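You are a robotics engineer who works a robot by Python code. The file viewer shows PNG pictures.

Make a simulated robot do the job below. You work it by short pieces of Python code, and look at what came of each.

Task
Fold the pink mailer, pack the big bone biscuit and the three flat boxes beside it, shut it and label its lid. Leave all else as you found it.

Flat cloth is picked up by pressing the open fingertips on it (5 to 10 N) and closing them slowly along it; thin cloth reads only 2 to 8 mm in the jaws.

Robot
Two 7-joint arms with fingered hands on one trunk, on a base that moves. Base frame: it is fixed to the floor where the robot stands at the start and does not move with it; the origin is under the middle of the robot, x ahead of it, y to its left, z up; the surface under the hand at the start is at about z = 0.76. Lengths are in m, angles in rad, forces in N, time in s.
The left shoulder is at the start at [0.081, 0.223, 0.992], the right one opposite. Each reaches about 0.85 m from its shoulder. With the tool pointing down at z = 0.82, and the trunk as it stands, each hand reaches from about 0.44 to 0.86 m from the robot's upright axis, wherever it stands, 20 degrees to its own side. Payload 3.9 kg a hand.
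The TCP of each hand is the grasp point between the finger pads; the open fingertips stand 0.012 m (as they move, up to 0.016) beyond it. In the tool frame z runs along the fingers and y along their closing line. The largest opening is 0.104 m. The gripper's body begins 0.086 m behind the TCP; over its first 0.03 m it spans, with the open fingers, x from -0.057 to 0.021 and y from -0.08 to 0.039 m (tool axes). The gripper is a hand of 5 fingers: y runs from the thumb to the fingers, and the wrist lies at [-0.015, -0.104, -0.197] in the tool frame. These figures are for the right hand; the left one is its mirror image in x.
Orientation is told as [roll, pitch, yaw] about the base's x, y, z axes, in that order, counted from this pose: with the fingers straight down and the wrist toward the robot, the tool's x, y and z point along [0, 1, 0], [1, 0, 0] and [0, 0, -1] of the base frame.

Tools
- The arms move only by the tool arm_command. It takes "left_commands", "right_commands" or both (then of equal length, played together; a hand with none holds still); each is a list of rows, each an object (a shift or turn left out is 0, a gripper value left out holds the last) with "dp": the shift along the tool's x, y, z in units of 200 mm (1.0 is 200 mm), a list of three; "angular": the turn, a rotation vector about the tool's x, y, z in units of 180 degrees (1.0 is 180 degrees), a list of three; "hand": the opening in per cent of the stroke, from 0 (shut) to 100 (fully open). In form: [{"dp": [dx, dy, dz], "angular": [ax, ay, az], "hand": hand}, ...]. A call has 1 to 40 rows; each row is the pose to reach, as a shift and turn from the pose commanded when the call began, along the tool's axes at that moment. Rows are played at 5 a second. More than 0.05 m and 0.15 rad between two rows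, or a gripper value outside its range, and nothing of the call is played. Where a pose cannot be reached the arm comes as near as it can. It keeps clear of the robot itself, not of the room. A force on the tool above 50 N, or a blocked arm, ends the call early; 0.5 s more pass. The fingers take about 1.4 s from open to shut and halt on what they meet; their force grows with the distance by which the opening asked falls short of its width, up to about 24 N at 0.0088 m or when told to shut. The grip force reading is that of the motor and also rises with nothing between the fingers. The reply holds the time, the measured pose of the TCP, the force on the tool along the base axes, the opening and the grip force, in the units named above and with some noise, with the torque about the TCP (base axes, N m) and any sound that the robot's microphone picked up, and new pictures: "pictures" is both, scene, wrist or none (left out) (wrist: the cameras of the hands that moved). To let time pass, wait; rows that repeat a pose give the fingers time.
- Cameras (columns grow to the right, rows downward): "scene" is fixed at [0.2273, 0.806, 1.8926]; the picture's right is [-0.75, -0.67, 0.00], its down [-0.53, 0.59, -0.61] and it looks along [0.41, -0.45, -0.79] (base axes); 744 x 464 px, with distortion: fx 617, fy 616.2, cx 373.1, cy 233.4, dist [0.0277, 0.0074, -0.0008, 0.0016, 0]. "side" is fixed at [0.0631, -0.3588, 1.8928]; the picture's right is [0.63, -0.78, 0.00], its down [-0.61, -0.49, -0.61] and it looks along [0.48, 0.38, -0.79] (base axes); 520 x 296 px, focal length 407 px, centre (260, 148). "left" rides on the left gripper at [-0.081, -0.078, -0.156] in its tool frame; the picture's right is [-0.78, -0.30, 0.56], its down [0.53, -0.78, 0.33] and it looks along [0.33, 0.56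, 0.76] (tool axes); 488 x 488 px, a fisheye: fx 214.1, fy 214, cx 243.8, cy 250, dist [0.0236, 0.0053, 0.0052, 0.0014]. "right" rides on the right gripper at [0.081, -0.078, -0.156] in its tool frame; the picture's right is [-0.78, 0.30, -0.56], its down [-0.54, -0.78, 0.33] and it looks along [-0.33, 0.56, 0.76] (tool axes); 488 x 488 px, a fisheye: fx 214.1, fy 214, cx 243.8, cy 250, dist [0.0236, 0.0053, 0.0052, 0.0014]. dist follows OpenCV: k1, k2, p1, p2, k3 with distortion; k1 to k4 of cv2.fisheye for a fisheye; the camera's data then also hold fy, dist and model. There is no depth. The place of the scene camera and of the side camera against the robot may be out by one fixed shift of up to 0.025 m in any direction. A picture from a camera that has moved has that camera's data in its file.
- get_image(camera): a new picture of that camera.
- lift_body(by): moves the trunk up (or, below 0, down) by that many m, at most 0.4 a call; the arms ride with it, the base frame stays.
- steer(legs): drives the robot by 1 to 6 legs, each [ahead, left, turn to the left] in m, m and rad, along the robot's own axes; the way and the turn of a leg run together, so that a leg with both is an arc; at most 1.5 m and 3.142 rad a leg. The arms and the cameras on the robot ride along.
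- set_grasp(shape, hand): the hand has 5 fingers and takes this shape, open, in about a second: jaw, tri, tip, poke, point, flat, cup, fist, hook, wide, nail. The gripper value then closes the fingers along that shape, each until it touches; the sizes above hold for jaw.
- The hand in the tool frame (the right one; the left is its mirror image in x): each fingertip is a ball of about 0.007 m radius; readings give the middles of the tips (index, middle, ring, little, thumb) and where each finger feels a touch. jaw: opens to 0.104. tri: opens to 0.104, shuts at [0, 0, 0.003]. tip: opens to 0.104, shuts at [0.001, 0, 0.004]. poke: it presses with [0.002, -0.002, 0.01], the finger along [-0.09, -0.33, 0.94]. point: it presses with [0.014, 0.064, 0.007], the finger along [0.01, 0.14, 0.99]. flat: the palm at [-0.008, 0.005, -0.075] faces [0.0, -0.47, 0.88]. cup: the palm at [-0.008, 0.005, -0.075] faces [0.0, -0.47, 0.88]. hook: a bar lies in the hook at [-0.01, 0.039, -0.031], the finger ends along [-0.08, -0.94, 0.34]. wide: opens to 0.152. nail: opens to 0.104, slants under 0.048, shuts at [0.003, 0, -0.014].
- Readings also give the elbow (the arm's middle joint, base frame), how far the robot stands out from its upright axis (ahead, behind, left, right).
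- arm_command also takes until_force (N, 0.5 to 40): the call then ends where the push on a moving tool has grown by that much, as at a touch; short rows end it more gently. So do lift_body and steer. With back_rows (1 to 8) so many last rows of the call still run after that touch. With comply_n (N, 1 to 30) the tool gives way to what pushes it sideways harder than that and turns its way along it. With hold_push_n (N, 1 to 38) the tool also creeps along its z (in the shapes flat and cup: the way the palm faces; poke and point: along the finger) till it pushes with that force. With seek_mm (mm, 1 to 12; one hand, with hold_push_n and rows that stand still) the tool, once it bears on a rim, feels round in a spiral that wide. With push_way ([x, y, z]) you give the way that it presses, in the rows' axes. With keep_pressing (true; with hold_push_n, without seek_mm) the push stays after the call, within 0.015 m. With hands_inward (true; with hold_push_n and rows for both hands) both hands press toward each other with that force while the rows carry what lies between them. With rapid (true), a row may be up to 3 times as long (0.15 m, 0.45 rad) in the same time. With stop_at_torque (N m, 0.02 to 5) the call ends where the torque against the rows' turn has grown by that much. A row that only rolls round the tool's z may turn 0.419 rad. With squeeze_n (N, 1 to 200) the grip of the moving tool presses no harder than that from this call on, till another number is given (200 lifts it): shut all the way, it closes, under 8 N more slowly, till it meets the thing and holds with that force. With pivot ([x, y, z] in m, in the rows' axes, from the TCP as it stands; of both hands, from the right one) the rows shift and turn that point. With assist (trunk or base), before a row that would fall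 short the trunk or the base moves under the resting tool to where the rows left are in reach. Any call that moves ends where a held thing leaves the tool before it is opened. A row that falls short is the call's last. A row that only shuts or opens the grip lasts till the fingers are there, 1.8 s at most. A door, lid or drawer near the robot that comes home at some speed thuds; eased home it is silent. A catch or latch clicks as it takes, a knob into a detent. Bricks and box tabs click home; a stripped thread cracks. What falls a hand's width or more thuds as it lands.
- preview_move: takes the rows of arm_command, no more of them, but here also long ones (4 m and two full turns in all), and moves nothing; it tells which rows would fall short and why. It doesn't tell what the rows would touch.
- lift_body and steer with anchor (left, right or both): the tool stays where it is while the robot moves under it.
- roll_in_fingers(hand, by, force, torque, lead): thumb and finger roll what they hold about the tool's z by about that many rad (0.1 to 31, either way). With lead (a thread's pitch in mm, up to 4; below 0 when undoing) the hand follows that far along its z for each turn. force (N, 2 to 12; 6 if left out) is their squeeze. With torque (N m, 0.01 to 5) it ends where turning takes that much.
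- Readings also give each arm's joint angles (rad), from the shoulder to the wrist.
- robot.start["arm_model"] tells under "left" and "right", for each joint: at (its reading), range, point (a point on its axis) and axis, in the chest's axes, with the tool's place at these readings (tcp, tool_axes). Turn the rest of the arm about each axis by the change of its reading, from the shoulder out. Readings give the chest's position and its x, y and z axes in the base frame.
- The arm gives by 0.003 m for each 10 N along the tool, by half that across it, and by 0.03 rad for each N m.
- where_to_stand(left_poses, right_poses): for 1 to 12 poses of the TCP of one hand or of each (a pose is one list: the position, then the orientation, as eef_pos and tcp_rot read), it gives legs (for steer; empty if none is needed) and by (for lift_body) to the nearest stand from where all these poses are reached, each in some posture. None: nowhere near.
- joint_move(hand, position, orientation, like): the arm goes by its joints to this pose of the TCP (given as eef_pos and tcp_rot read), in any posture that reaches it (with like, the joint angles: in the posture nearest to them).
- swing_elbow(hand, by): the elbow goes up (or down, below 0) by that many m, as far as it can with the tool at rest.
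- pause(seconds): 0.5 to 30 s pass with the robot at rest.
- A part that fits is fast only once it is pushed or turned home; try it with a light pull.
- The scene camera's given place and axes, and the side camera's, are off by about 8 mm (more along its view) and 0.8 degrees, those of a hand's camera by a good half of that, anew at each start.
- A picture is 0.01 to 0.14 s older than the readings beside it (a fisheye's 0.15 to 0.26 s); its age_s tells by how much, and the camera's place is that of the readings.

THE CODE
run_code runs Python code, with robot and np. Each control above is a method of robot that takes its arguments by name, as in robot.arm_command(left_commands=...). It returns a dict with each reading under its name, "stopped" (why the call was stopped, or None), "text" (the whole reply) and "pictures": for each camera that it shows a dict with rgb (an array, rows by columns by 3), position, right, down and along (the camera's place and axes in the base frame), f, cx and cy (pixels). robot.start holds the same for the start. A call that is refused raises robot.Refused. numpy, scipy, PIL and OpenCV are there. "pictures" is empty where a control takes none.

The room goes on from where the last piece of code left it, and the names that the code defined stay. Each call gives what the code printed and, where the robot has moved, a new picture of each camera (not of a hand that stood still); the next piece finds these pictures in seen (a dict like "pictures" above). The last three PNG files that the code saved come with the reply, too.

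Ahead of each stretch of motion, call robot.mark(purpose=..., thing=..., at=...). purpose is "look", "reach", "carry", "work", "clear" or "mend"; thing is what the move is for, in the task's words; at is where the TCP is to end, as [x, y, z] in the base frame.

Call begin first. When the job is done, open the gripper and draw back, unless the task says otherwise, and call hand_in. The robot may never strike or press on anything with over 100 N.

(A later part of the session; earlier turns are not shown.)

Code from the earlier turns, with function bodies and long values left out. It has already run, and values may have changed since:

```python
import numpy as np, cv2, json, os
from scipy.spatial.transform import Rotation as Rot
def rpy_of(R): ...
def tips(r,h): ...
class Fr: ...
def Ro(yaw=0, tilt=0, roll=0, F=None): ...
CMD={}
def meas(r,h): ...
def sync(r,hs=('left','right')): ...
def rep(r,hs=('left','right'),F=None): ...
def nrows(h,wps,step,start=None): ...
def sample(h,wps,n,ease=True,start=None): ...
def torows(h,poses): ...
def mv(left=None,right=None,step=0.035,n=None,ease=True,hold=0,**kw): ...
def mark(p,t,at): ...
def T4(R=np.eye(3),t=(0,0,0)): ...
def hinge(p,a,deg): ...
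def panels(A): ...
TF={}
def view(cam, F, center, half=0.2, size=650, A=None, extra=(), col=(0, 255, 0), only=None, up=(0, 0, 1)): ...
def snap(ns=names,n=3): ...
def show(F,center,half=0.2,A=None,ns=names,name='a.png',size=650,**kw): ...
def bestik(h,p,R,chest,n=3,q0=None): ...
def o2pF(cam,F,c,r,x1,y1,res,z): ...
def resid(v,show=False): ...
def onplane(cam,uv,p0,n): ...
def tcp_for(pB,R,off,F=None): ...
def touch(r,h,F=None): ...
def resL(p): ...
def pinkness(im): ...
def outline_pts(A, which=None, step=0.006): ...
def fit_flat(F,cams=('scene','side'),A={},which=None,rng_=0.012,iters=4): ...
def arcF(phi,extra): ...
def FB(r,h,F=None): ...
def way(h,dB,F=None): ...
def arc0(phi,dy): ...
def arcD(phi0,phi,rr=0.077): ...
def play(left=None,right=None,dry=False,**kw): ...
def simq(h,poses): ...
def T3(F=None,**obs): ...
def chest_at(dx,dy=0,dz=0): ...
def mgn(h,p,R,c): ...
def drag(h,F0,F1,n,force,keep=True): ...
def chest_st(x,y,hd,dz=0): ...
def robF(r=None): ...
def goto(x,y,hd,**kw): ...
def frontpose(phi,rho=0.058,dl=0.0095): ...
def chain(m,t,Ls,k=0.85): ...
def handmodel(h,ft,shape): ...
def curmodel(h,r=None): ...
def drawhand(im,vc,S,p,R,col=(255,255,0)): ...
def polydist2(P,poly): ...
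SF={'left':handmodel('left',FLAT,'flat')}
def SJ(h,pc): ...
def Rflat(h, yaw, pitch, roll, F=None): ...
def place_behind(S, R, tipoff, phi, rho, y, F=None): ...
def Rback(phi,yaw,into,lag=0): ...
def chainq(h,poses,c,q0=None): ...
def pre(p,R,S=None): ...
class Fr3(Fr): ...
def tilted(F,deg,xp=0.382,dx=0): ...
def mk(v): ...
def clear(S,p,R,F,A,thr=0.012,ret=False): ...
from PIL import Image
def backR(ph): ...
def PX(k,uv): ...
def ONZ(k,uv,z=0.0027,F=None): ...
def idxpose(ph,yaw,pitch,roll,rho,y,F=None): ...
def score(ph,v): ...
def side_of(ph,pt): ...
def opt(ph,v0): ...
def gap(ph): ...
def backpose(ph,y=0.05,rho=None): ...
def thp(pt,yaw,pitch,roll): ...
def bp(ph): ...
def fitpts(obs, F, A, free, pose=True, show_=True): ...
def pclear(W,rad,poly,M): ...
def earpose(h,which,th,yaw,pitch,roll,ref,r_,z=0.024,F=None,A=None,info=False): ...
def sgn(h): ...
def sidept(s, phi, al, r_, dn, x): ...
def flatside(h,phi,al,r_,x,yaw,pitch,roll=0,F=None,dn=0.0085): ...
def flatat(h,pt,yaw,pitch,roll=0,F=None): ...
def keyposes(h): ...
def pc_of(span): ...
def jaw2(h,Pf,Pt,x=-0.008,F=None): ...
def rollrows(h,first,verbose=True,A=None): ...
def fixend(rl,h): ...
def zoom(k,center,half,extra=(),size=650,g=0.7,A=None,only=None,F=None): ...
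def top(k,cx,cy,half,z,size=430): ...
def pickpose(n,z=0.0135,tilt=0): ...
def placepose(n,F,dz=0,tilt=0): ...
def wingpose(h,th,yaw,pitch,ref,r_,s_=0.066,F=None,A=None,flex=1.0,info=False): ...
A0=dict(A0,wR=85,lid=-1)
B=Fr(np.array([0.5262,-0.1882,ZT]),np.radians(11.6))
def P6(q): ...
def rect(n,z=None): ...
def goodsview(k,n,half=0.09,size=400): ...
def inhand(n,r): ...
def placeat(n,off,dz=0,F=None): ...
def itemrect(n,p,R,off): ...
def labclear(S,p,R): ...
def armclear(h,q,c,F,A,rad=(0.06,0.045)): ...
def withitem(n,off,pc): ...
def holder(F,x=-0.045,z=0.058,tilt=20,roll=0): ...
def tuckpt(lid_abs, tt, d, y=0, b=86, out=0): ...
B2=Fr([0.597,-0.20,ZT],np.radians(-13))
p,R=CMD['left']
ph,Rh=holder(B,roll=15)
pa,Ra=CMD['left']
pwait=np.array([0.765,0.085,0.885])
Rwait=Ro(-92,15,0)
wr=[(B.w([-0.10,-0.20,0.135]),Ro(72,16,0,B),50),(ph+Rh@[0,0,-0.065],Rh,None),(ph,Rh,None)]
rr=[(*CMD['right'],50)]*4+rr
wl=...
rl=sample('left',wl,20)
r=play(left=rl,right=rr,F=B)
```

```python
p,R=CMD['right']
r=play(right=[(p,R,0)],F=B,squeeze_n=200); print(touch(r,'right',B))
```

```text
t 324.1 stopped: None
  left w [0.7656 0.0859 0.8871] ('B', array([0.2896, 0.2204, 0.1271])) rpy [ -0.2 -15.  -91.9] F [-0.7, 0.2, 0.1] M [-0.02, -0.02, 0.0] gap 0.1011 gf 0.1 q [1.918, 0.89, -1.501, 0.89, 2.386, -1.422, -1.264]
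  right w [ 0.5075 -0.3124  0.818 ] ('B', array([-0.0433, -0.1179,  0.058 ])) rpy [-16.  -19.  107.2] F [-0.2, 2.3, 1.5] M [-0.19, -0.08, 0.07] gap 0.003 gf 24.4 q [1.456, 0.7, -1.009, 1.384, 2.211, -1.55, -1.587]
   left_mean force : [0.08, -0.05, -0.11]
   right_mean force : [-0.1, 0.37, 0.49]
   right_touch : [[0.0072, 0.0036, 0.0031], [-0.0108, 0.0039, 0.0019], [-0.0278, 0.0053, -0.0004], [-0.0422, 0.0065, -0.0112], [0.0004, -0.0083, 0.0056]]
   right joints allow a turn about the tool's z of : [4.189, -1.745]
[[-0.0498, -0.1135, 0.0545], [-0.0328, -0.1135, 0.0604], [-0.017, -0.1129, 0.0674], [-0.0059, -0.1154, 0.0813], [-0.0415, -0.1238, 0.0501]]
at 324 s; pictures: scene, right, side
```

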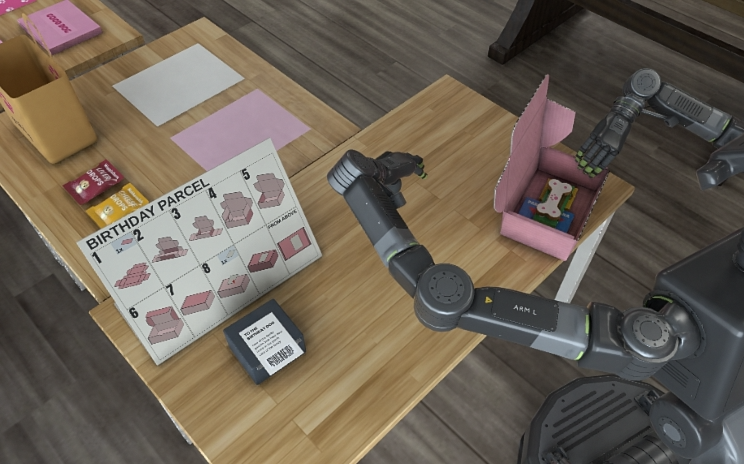

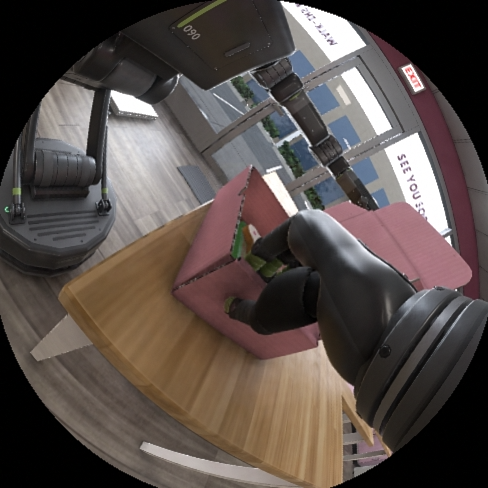

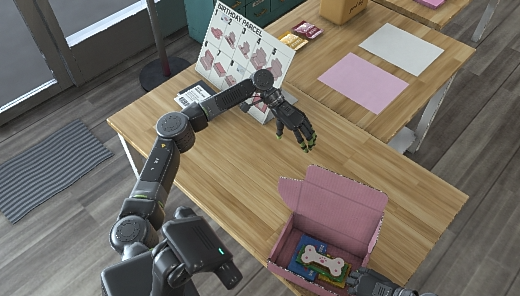

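```python
p,R=CMD['right']; pl_=B.l(p); Rl_=B.R.T@R
ws=[]
for u in (0.33,0.66,1):
    F=Fr(B.o+(B2.o-B.o)*u,B.yaw+(B2.yaw-B.yaw)*u); ws.append((F.w(pl_),F.R@Rl_,None))
mark('work','pink mailer',ws[-1][0])
rr=sample('right',ws,8); d=play(right=rr,dry=True)
r=play(right=rr+[rr[-1]]*2,F=B2); print(touch(r,'right',B2))
```

```text
PREVIEW 8 rows: every row is in reach
right fingertips at the last pose, as now bent (base frame): [[0.523, -0.296, 0.815], [0.539, -0.298, 0.821], [0.554, -0.303, 0.829], [0.564, -0.308, 0.845], [0.525, -0.316, 0.813]]
t 326.3 stopped: None
  left w [0.7649 0.0856 0.8876] ('B', array([0.0994, 0.316 , 0.1276])) rpy [ -0.2 -15.  -91.9] F [0.1, -0.6, 0.6] M [0.01, 0.01, -0.01] gap 0.1011 gf 0.1 q [1.922, 0.894, -1.501, 0.897, 2.386, -1.422, -1.26]
  right w [ 0.5246 -0.3054  0.8188] ('B', array([-0.0468, -0.119 ,  0.0588])) rpy [-15.8 -18.4  82.3] F [-1.2, 1.2, -0.7] M [-0.37, 0.03, 0.03] gap 0.0005 gf 23.9 q [1.414, 0.84, -1.026, 1.656, 2.056, -1.121, -1.211]
   left_mean force : [-0.3, -0.18, 0.28]
   right_mean force : [-0.63, 0.61, 0.15]
   right_touch : [[0.0082, 0.0088, -0.0175], [-0.0113, 0.0032, 0.0021], [-0.0279, 0.0051, -0.0011], [-0.0417, 0.0072, -0.0108], [0.0001, -0.0086, 0.0046]]
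   right joints allow a turn about the tool's z of : [3.491, -2.269]
[[-0.0598, -0.1164, 0.0754], [-0.0357, -0.1152, 0.0608], [-0.0206, -0.1144, 0.0686], [-0.0098, -0.1155, 0.0817], [-0.0451, -0.1256, 0.0519]]
at 326 s; pictures: scene, right, side
```

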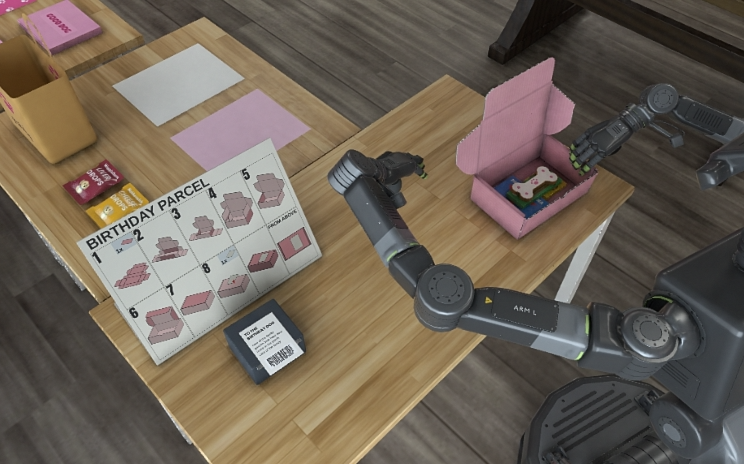

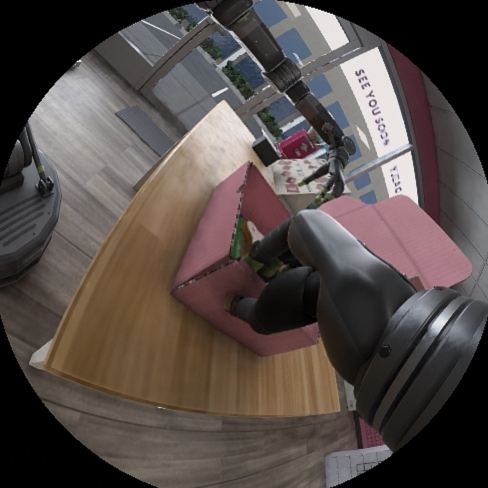

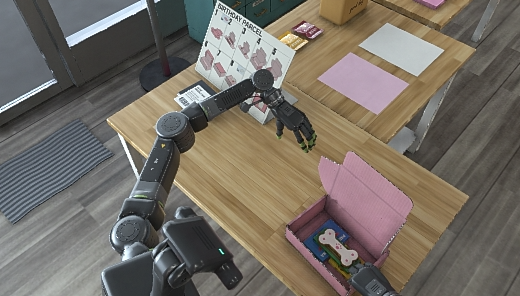

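```python
snap(); Bold=B
show(B2,[0.03,0,0.14],0.22,A=A0,only=['base','f','b','lid','t','wL','wR','oL','oR'])
```

```text
at 326 s; pictures: a.png
```

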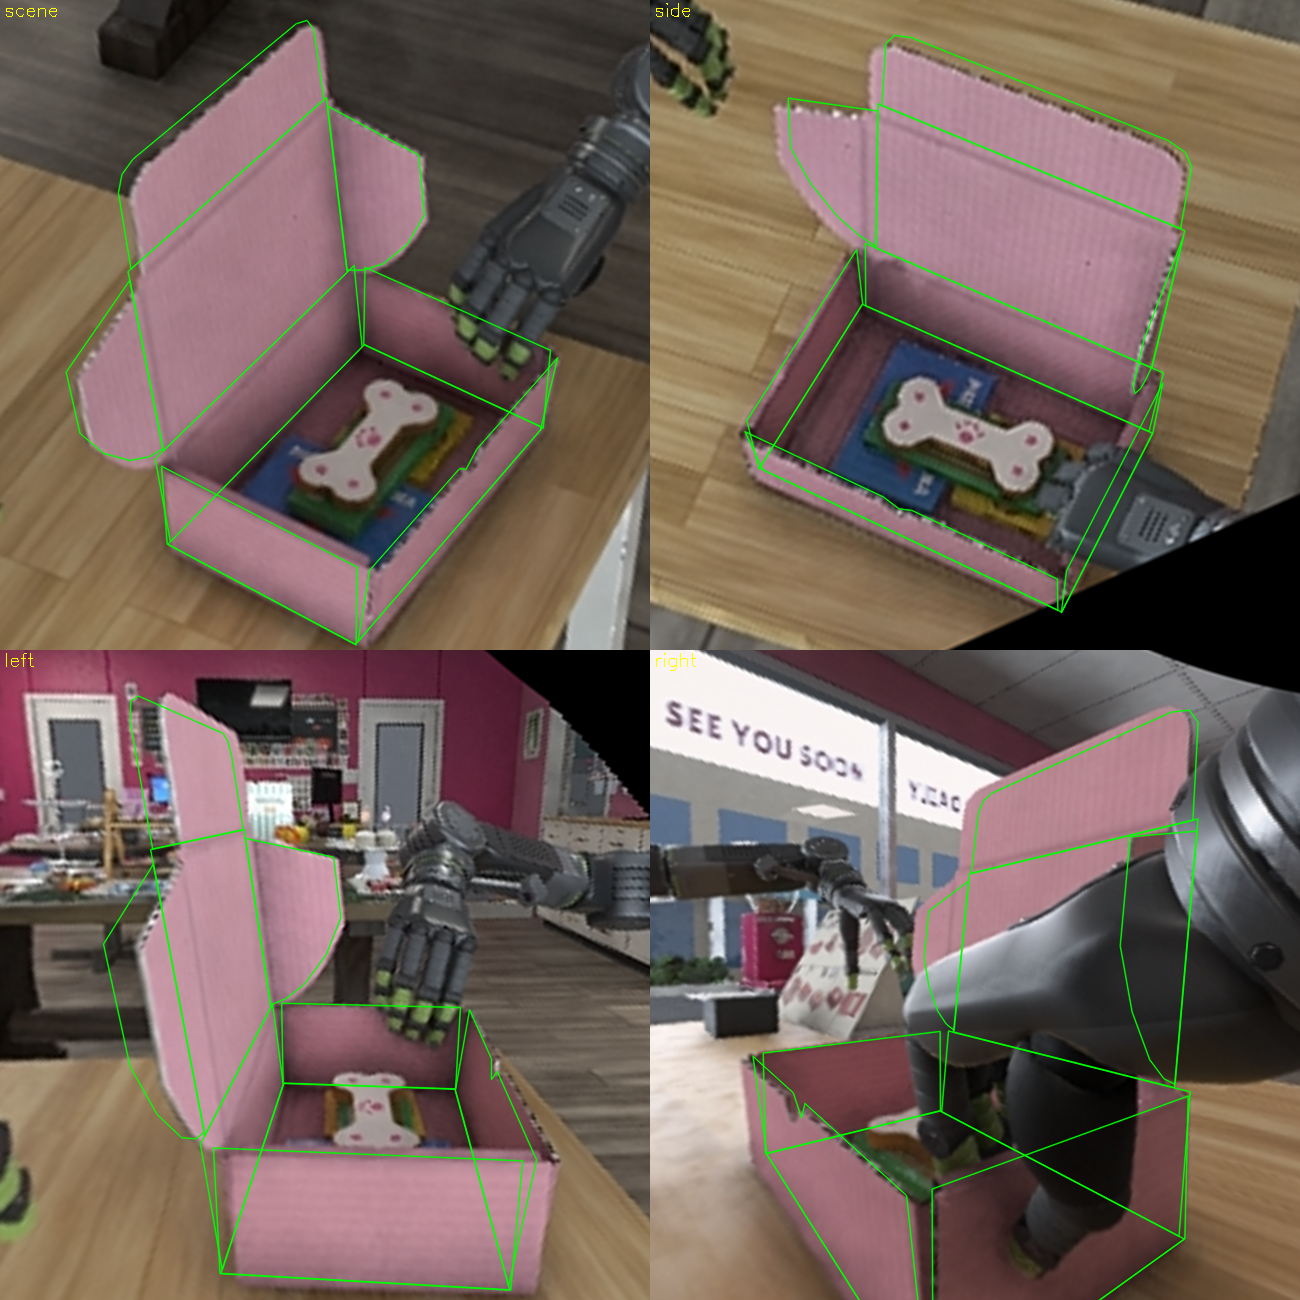

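```python
obs=[('scene','base',(0.0785,0.123),(169,547)),('scene','base',(-0.0785,0.123),(362,645)),('scene','lid',(0.31,-0.111),(328,100)),('scene','wL',(0.279,0.181),(78,385)),
('side','wL',(0.279,0.181),(777,107)),('side','lid',(0.31,-0.111),(1180,233)),('side','base',(-0.0785,-0.123),(1060,610)),
('left','base',(0.0785,0.123),(232,1278)),('left','base',(-0.0785,0.123),(532,1294)),('left','wL',(0.279,0.181),(140,950)),('left','wL',(0.228,0.181),(165,1075)),('left','wR',(0.279,-0.181),(337,858)),('left','wR',(0.228,-0.181),(343,922)),('left','t',(0.382,0.088),(172,696))]
B,A1=fitpts(obs,B2,A0,['lid','wL','wR','t'])
show(B,[0.03,0,0.14],0.22,A=A1,only=['base','f','b','lid','t','wL','wR','oL','oR'])
```

```text
o [ 0.5936 -0.1977  0.76  ] yaw -12.01 {'lid': np.float64(-0.4), 'wL': np.float64(4.8), 'wR': np.float64(94.6), 't': np.float64(8.1)} res [[2.0, 2.0], [0.0, 2.0], [-0.0, 1.0], [1.0, -2.0], [-2.0, 2.0], [-2.0, -1.0], [-0.0, 2.0], [-1.0, -0.0], [-6.0, -2.0], [-2.0, -2.0], [-2.0, -3.0], [-0.0, 1.0], [-0.0, -1.0], [0.0, -2.0]]
at 326 s; pictures: a.png
```

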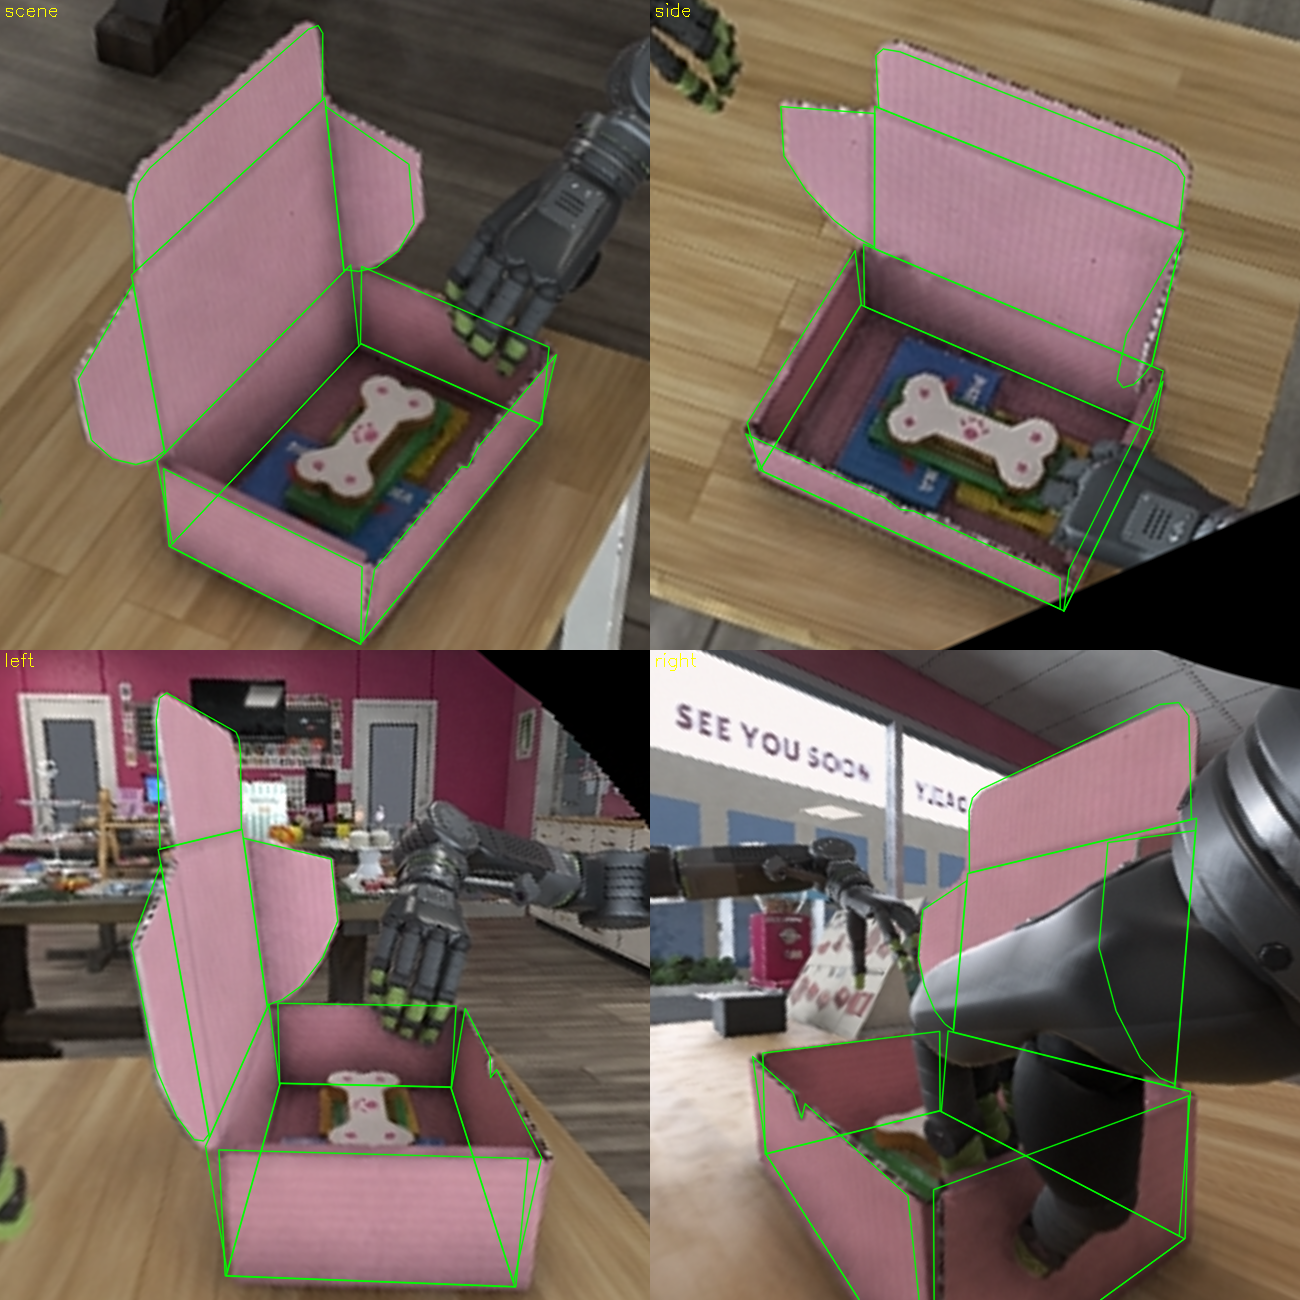

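```python
A0.update(lid=-0.4,wL=4.5,t=5,wR=85)
p,R=CMD['right']; ax=B.R@[1,0,0]
rr=[]
for u in (0.35,0.7,1,1,1,1):
    Rn=Rot.from_rotvec(ax*np.radians(-10*u)).as_matrix()@R; rr.append((p,Rn,None))
print(np.degrees(rpy_of(rr[-1][1])), clear(SJ('right',5),p,rr[-1][1],B,A0,0.03))
mark('work','pink mailer',p)
way=(R.T@[0,0,-1]+rr[-1][1].T@[0,0,-1]); way=way/np.linalg.norm(way)
r=play(right=rr,F=B,hold_push_n=12,keep_pressing=True,push_way=[float(x) for x in R.T@[0,0,-1]]); print(touch(r,'right',B))
pw,Rw=wingpose('left',-8,-87,22,0,0.054)
mark('reach','left wing of the pink mailer',pw)
r=robot.set_grasp(shape='flat',hand='left'); sync(r,('left',)); rep(r,F=B)
```

```text
[-15.1435  -9.3189  82.1901] f:idx+20 feR:idx+0 beR:lit+15 oR:thumb-2 iR:lit-4
t 327.8 stopped: None
  left w [0.7653 0.0844 0.8876] ('B', array([0.1093, 0.3116, 0.1276])) rpy [ -0.2 -15.  -91.9] F [-0.1, 0.1, 0.4] M [-0.01, 0.02, 0.01] gap 0.1011 gf 0.1 q [1.92, 0.89, -1.501, 0.89, 2.386, -1.422, -1.262]
  right w [ 0.5262 -0.3054  0.8167] ('B', array([-0.0435, -0.1194,  0.0567])) rpy [-15.4  -9.5  82.3] F [-1.9, -1.0, 12.3] M [0.01, -0.03, 0.06] gap 0.0005 gf 24.2 q [1.501, 0.806, -1.091, 1.679, 1.922, -1.173, -1.105]
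   left_mean force : [-0.12, 0.19, 0.36]
   right_mean force : [-1.69, 0.19, 12.32]
   right_still pressing with : 12
   right_touch : [[0.0073, 0.0027, 0.0035], [-0.0107, 0.0031, 0.0025], [-0.0268, 0.0029, -0.0004], None, [0.0001, -0.0064, 0.004]]
   right joints allow a turn about the tool's z of : [3.491, -2.269]
   heard : click, click
[[-0.0498, -0.1163, 0.0519], [-0.0327, -0.1156, 0.0576], [-0.0179, -0.1158, 0.0646], None, [-0.0421, -0.125, 0.0518]]
t 328.7 stopped: None
  left w [0.7652 0.0847 0.888 ] ('B', array([0.1091, 0.3119, 0.128 ])) rpy [ -0.2 -15.  -91.9] F [0.4, 0.5, -0.4] M [-0.06, 0.03, 0.0] gap 0.0002 gf 0.1 q [1.92, 0.89, -1.501, 0.892, 2.386, -1.422, -1.262]
  right w [ 0.5256 -0.3048  0.8163] ('B', array([-0.0442, -0.1189,  0.0563])) rpy [-15.5  -9.5  82.4] F [-2.1, -0.1, 11.6] M [-0.03, 0.01, 0.14] gap 0.0001 gf 24.1 q [1.499, 0.806, -1.091, 1.679, 1.922, -1.173, -1.105]
   right_still pressing with : 12
   right_touch : [[0.0051, 0.003, 0.0039], [-0.0119, 0.0022, 0.0027], [-0.0269, 0.0023, -0.0008], [-0.0418, 0.0046, -0.0124], [-0.0013, -0.0069, 0.0038]]
at 329 s; pictures: scene, right, left, side
```

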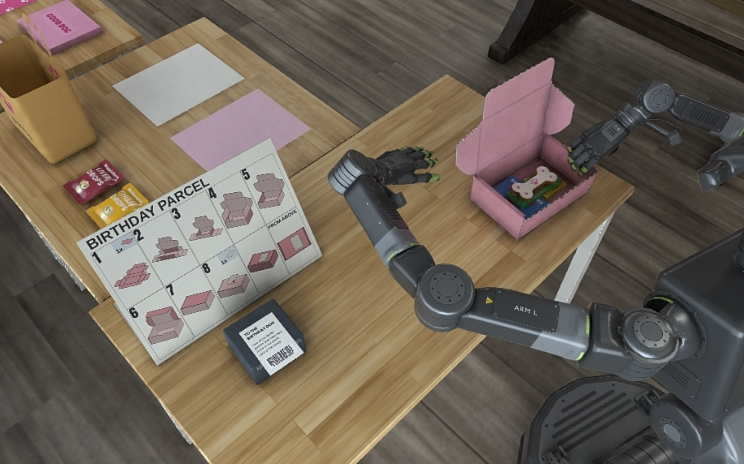

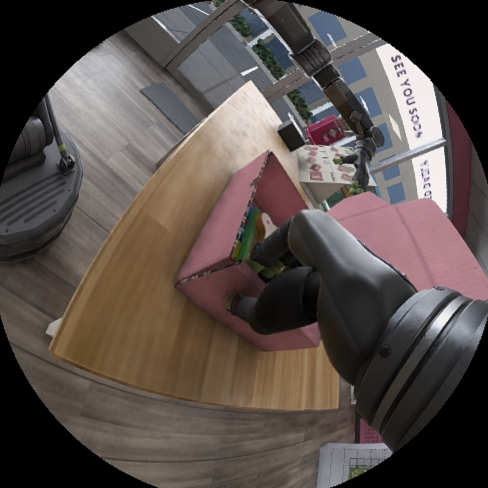

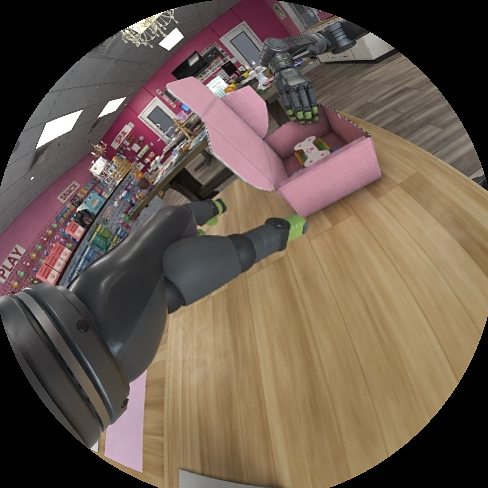

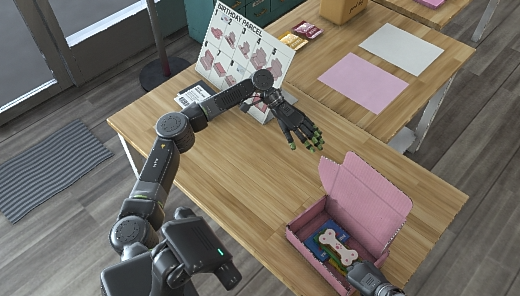

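```python
WS2=[(-9,-87,0,0.054),(4,-88,0,0.054),(14,-88,0,0.054),(26,-88,0,0.054),(40,-87,0,0.055),(56,-83,0,0.057),(72,-79,0,0.062),(88,-75,1,0.050),(103,-71,1,0.051),(116,-67,1,0.052),(128,-64,1,0.053),(138,-62,1,0.054)]
ws=[]
for th,yw,ref,r_ in WS2:
    p,R,inf=wingpose('left',th,yw,22,ref,r_,info=True); ws.append((p,R,None)); print(th,B.l(p).round(3),inf)
pre=(ws[0][0]+B.R@[0.006,0.035,0.012],ws[0][1],None)
ra=sample('left',[pre,ws[0]],5)
rb=sample('left',ws[1:],18,start=ws[0][:2])
for p,R,h in ra: print(B.l(p).round(3),clear(SF['left'],p,R,B,A0,0.03))
d=play(left=ra+rb,dry=True)
```

```text
-9 [0.123 0.249 0.093] idx r0.071 s0.072 dl0.013 | lid:idx+47
4 [0.104 0.252 0.095] idx r0.054 s0.066 dl0.009 | lid:mid+45
14 [0.084 0.252 0.096] idx r0.054 s0.066 dl0.009 | lid:mid+40
26 [0.068 0.25  0.095] idx r0.054 s0.066 dl0.009 | lid:mid+35
40 [0.057 0.246 0.094] idx r0.055 s0.066 dl0.009 | lid:mid+30
56 [0.041 0.238 0.096] idx r0.057 s0.066 dl0.009 | lid:mid+28
72 [0.027 0.226 0.098] idx r0.062 s0.066 dl0.009 | lid:ring+27
88 [0.008 0.212 0.103] mid r0.050 s0.066 dl0.009 | lid:ring+30
103 [0.002 0.196 0.104] mid r0.051 s0.066 dl0.009 | lid:ring+27
116 [-0.001  0.181  0.105] mid r0.052 s0.066 dl0.009 | lid:ring+25
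128 [-0.001  0.167  0.105] mid r0.053 s0.066 dl0.009 | lid:ring+22
138 [0.002 0.157 0.105] mid r0.054 s0.066 dl0.009 | lid:lit+17
[0.118 0.305 0.12 ] 
[0.127 0.291 0.109] wL:idx+30
[0.13  0.275 0.1  ] wL:idx+24
[0.126 0.259 0.095] wL:idx+20
[0.123 0.249 0.093] wL:thumb+16
PREVIEW 23 rows: every row is in reach
left fingertips at the last pose, as now bent (base frame): [[0.641, -0.126, 0.905], [0.665, -0.131, 0.904], [0.683, -0.117, 0.909], [0.697, -0.087, 0.915], [0.594, -0.093, 0.921]]
at 329 s; pictures: scene, side
```

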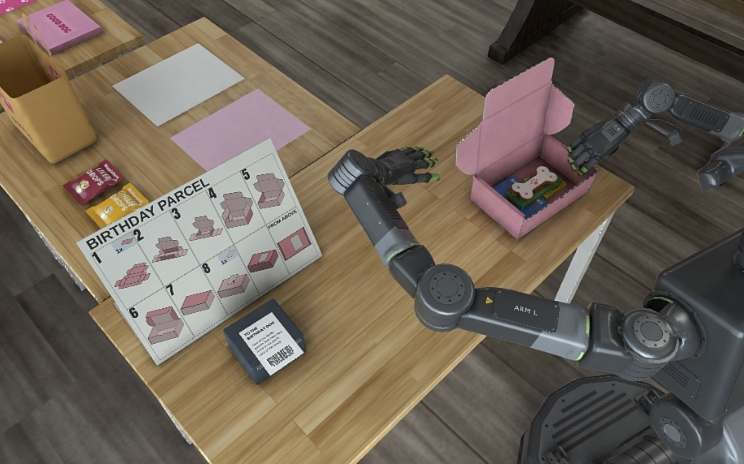

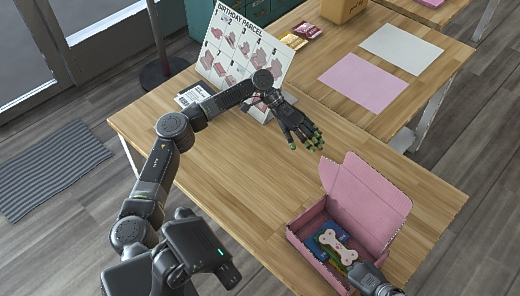

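```python
mark('work','left wing of the pink mailer',ws[-1][0])
r=play(left=ra+rb[:9],F=B)
snap(('scene','side','left','right'),2)
show(B,[0.03,0.06,0.15],0.18,A=dict(A0,wL=62),only=['base','lid','wL','wR','oL'])
```

```text
t 332.1 stopped: None
  left w [0.6725 0.0237 0.8564] ('B', array([0.0312, 0.2329, 0.0964])) rpy [ -0.4 -15.8 -91.8] F [4.2, 2.1, 0.6] M [-0.22, 0.22, 0.3] gap 0.0956 gf 0.1 q [1.874, 1.084, -1.539, 1.501, 2.334, -1.066, -1.011]
  right w [ 0.5244 -0.3042  0.8168] ('B', array([-0.0455, -0.1186,  0.0568])) rpy [-15.6  -9.2  83. ] F [-5.6, -0.4, 11.7] M [-0.19, -0.15, 0.3] gap 0.0002 gf 23.8 q [1.501, 0.806, -1.093, 1.681, 1.92, -1.176, -1.112]
   left_touch : [[-0.0158, 0.0978, -0.0271], None, None, None, None]
   right_still pressing with : 12
   right_touch : [[0.0014, 0.0014, 0.0042], [-0.0112, 0.0032, 0.0029], [-0.0283, 0.0054, -0.0012], [-0.0433, 0.006, -0.0116], [-0.0009, -0.008, 0.0042]]
   left joints allow a turn about the tool's z of : [2.094, -4.014]
at 332 s; pictures: scene, left, side, a.png
```

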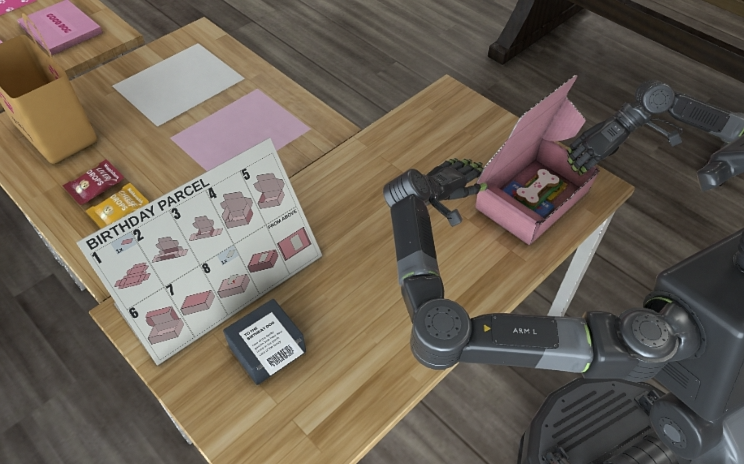

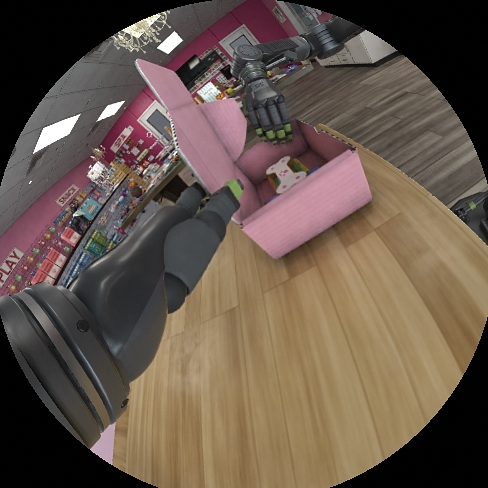

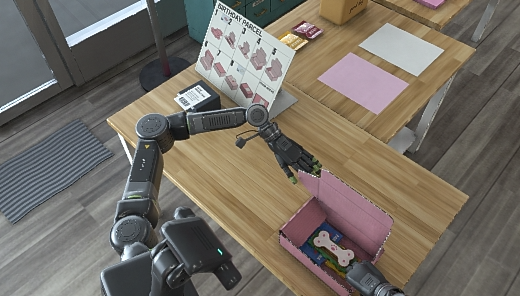

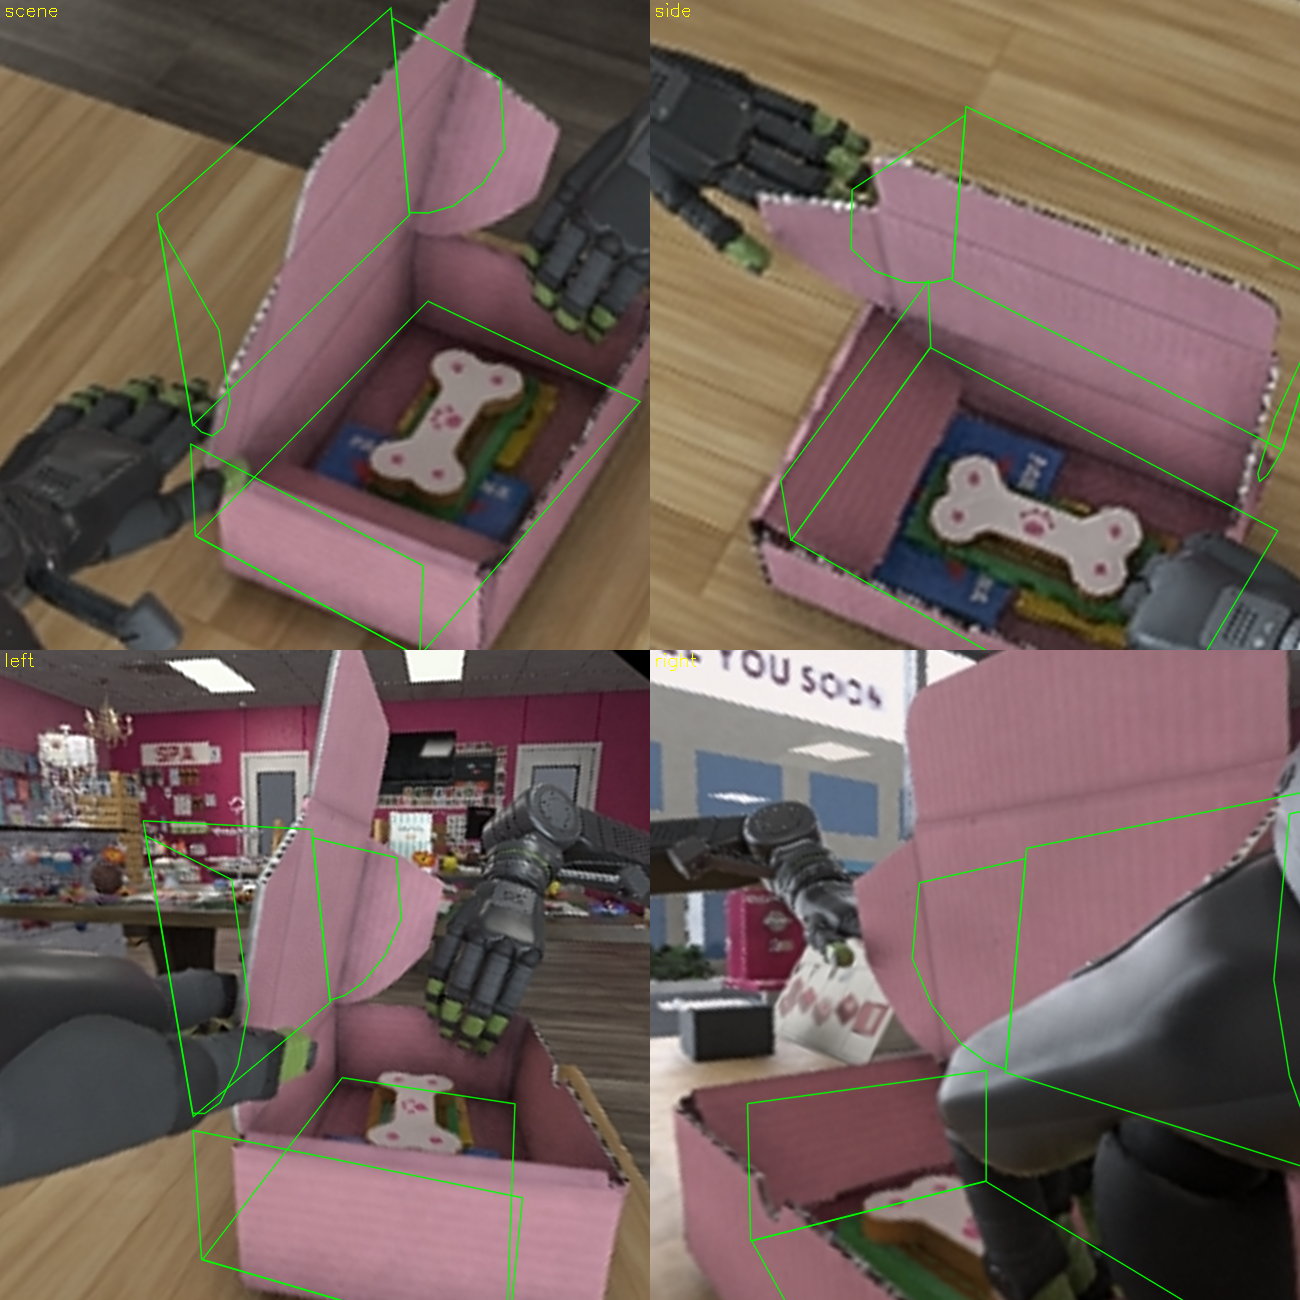

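```python
print(touch(r,'left',B))
snap(n=3)
show(B,[0.02,0.02,0.15],0.23)
```

```text
[[0.0312, 0.1448, 0.1491], None, None, None, None]
at 332 s; pictures: a.png
```

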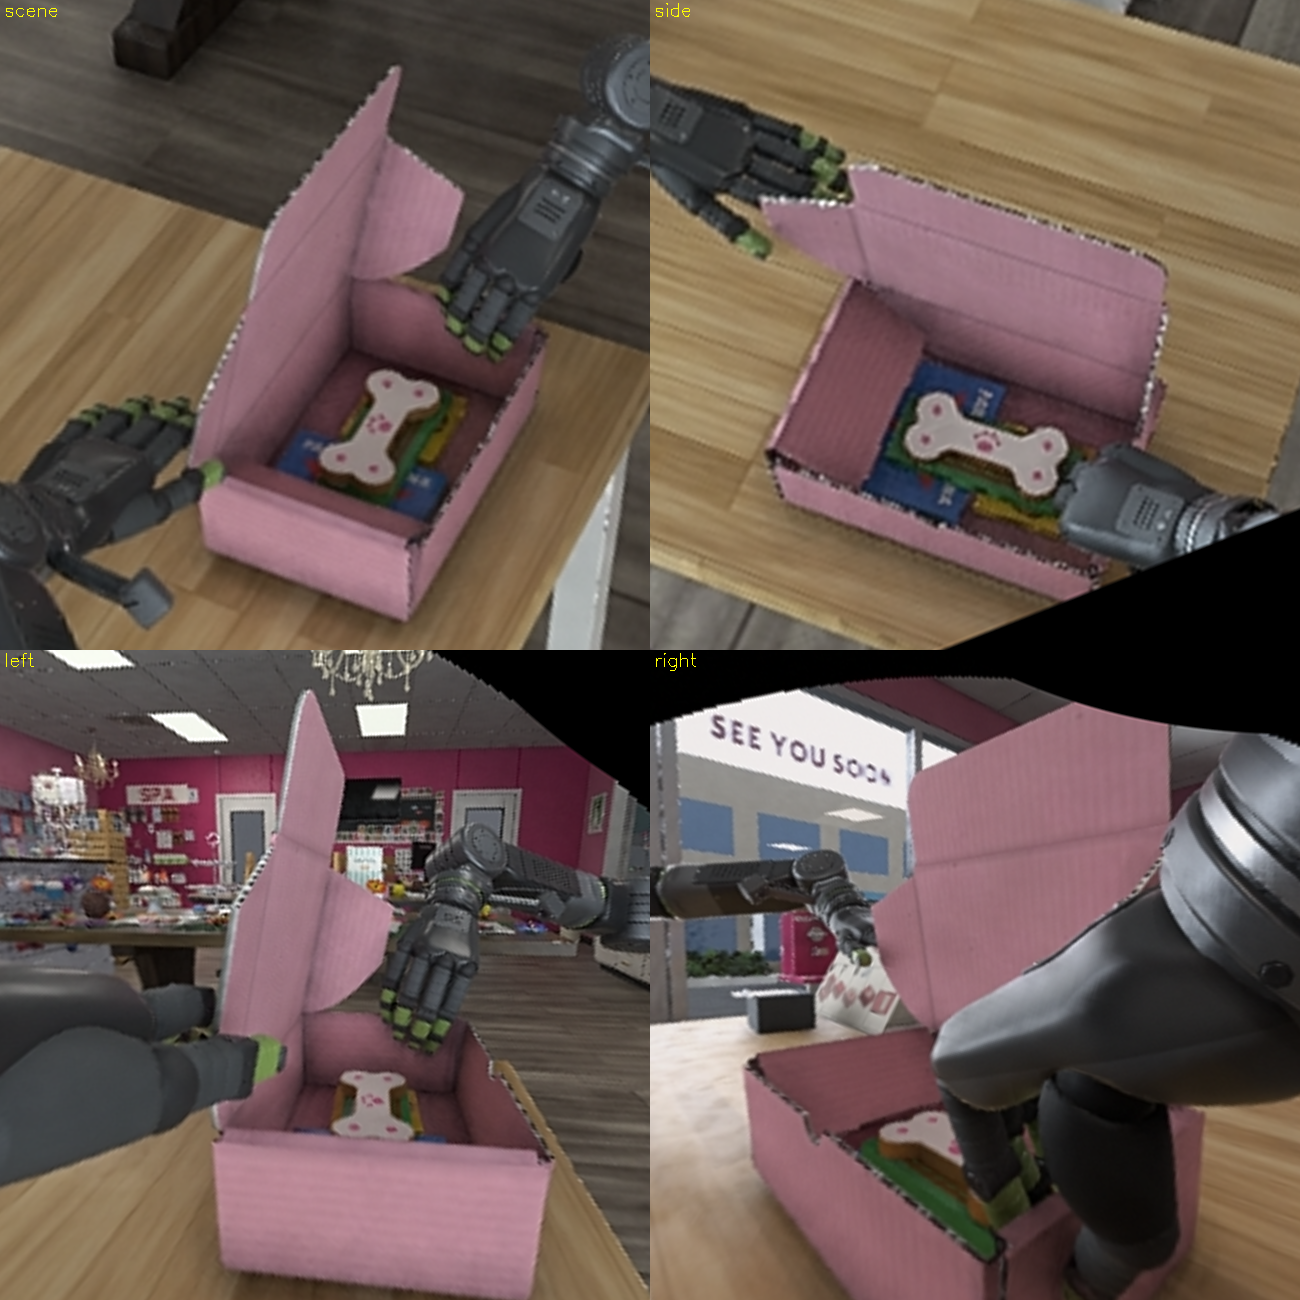

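```python
obs=[('scene','base',(0.0785,0.123),(205,543)),('scene','base',(-0.0785,0.123),(406,618)),('scene','lid',(0.31,-0.111),(388,137)),('scene','lid',(0.31,0.111),(252,296)),
('side','wL',(0.279,0.181),(764,203)),('side','lid',(0.31,0.111),(853,205)),('side','lid',(0.31,-0.111),(1161,335)),('side','base',(-0.0785,0.123),(780,497)),
('side','iL',(-0.074,0.283),(862,487)),('side','iL',(0.074,0.283),(926,338)),
('left','base',(0.0785,0.123),(226,1265)),('left','base',(-0.0785,0.123),(527,1297)),('left','lid',(0.31,0.111),(279,832)),('left','lid',(0.31,-0.111),(331,868)),('left','t',(0.382,0.088),(307,690)),
('right','lid',(0.31,0.111),(916,868)),('right','wL',(0.279,0.181),(873,910)),('scene','oL',(-0.079,0.201),(404,549)),('left','oL',(-0.079,0.201),(536,1163)),('left','oL',(0.079,0.201),(222,1143))]
Bn,A1=fitpts(obs,B,dict(A0,lid=12,b=90,wL=15,iL=140),['b','lid','wL','t','iL','oL'])
show(Bn,[0.02,0.02,0.15],0.23,A=A1,only=['base','f','b','lid','t','wL','wR','oL','iL'])
print(touch(r,'left',Bn))
panels(A1); q=np.linalg.inv(TF['wL'])@np.r_[touch(r,'left',Bn)[0],1]; print('contact on wing s,r,n',q[0]-0.157,q[1]-0.111,q[2])
```

```text
o [ 0.5803 -0.1968  0.76  ] yaw -4.46 {'b': np.float64(98.1), 'lid': np.float64(-0.4), 'wL': np.float64(2.4), 't': np.float64(1.7), 'iL': np.float64(138.1), 'oL': np.float64(87.8)} res [[3.0, 2.0], [-1.0, 1.0], [1.0, -5.0], [-3.0, 14.0], [-0.0, 0.0], [-1.0, 3.0], [2.0, -16.0], [10.0, 3.0], [-2.0, 14.0], [6.0, 5.0], [-1.0, 0.0], [-8.0, 2.0], [-2.0, 10.0], [2.0, -7.0], [-0.0, 7.0], [-4.0, 8.0], [0.0, 7.0], [2.0, 0.0], [-4.0, 5.0], [-4.0, 2.0]]
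[[0.0632, 0.1397, 0.1491], None, None, None, None]
contact on wing s,r,n 0.06981578231188376 0.028455298236664192 -0.004991550198067671
at 332 s; pictures: a.png
```

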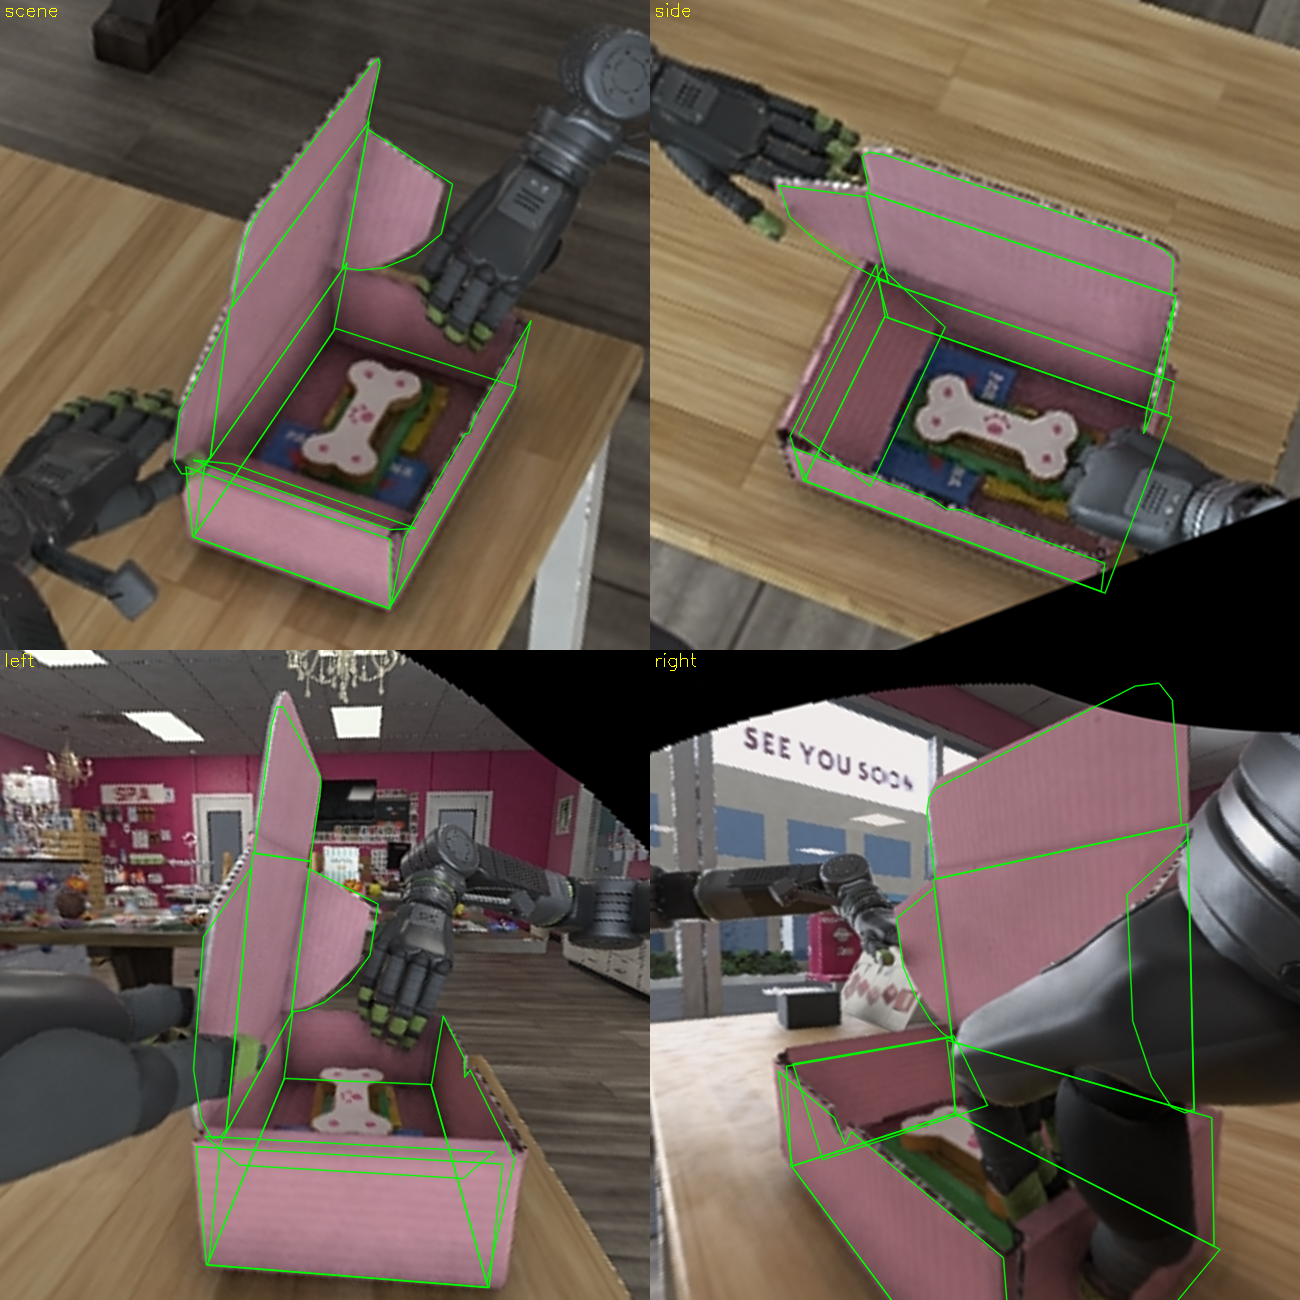

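```python
snap(n=6)
ims=[zoom(k,[0.0,0.09,0.05],hf,F=Bn) for k,hf in (('scene',0.12),('side',0.12),('left',0.11),('right',0.13))]
Image.fromarray(np.vstack([np.hstack(ims[:2]),np.hstack(ims[2:])])).save('a.png')
```

```text
at 332 s; pictures: a.png
```

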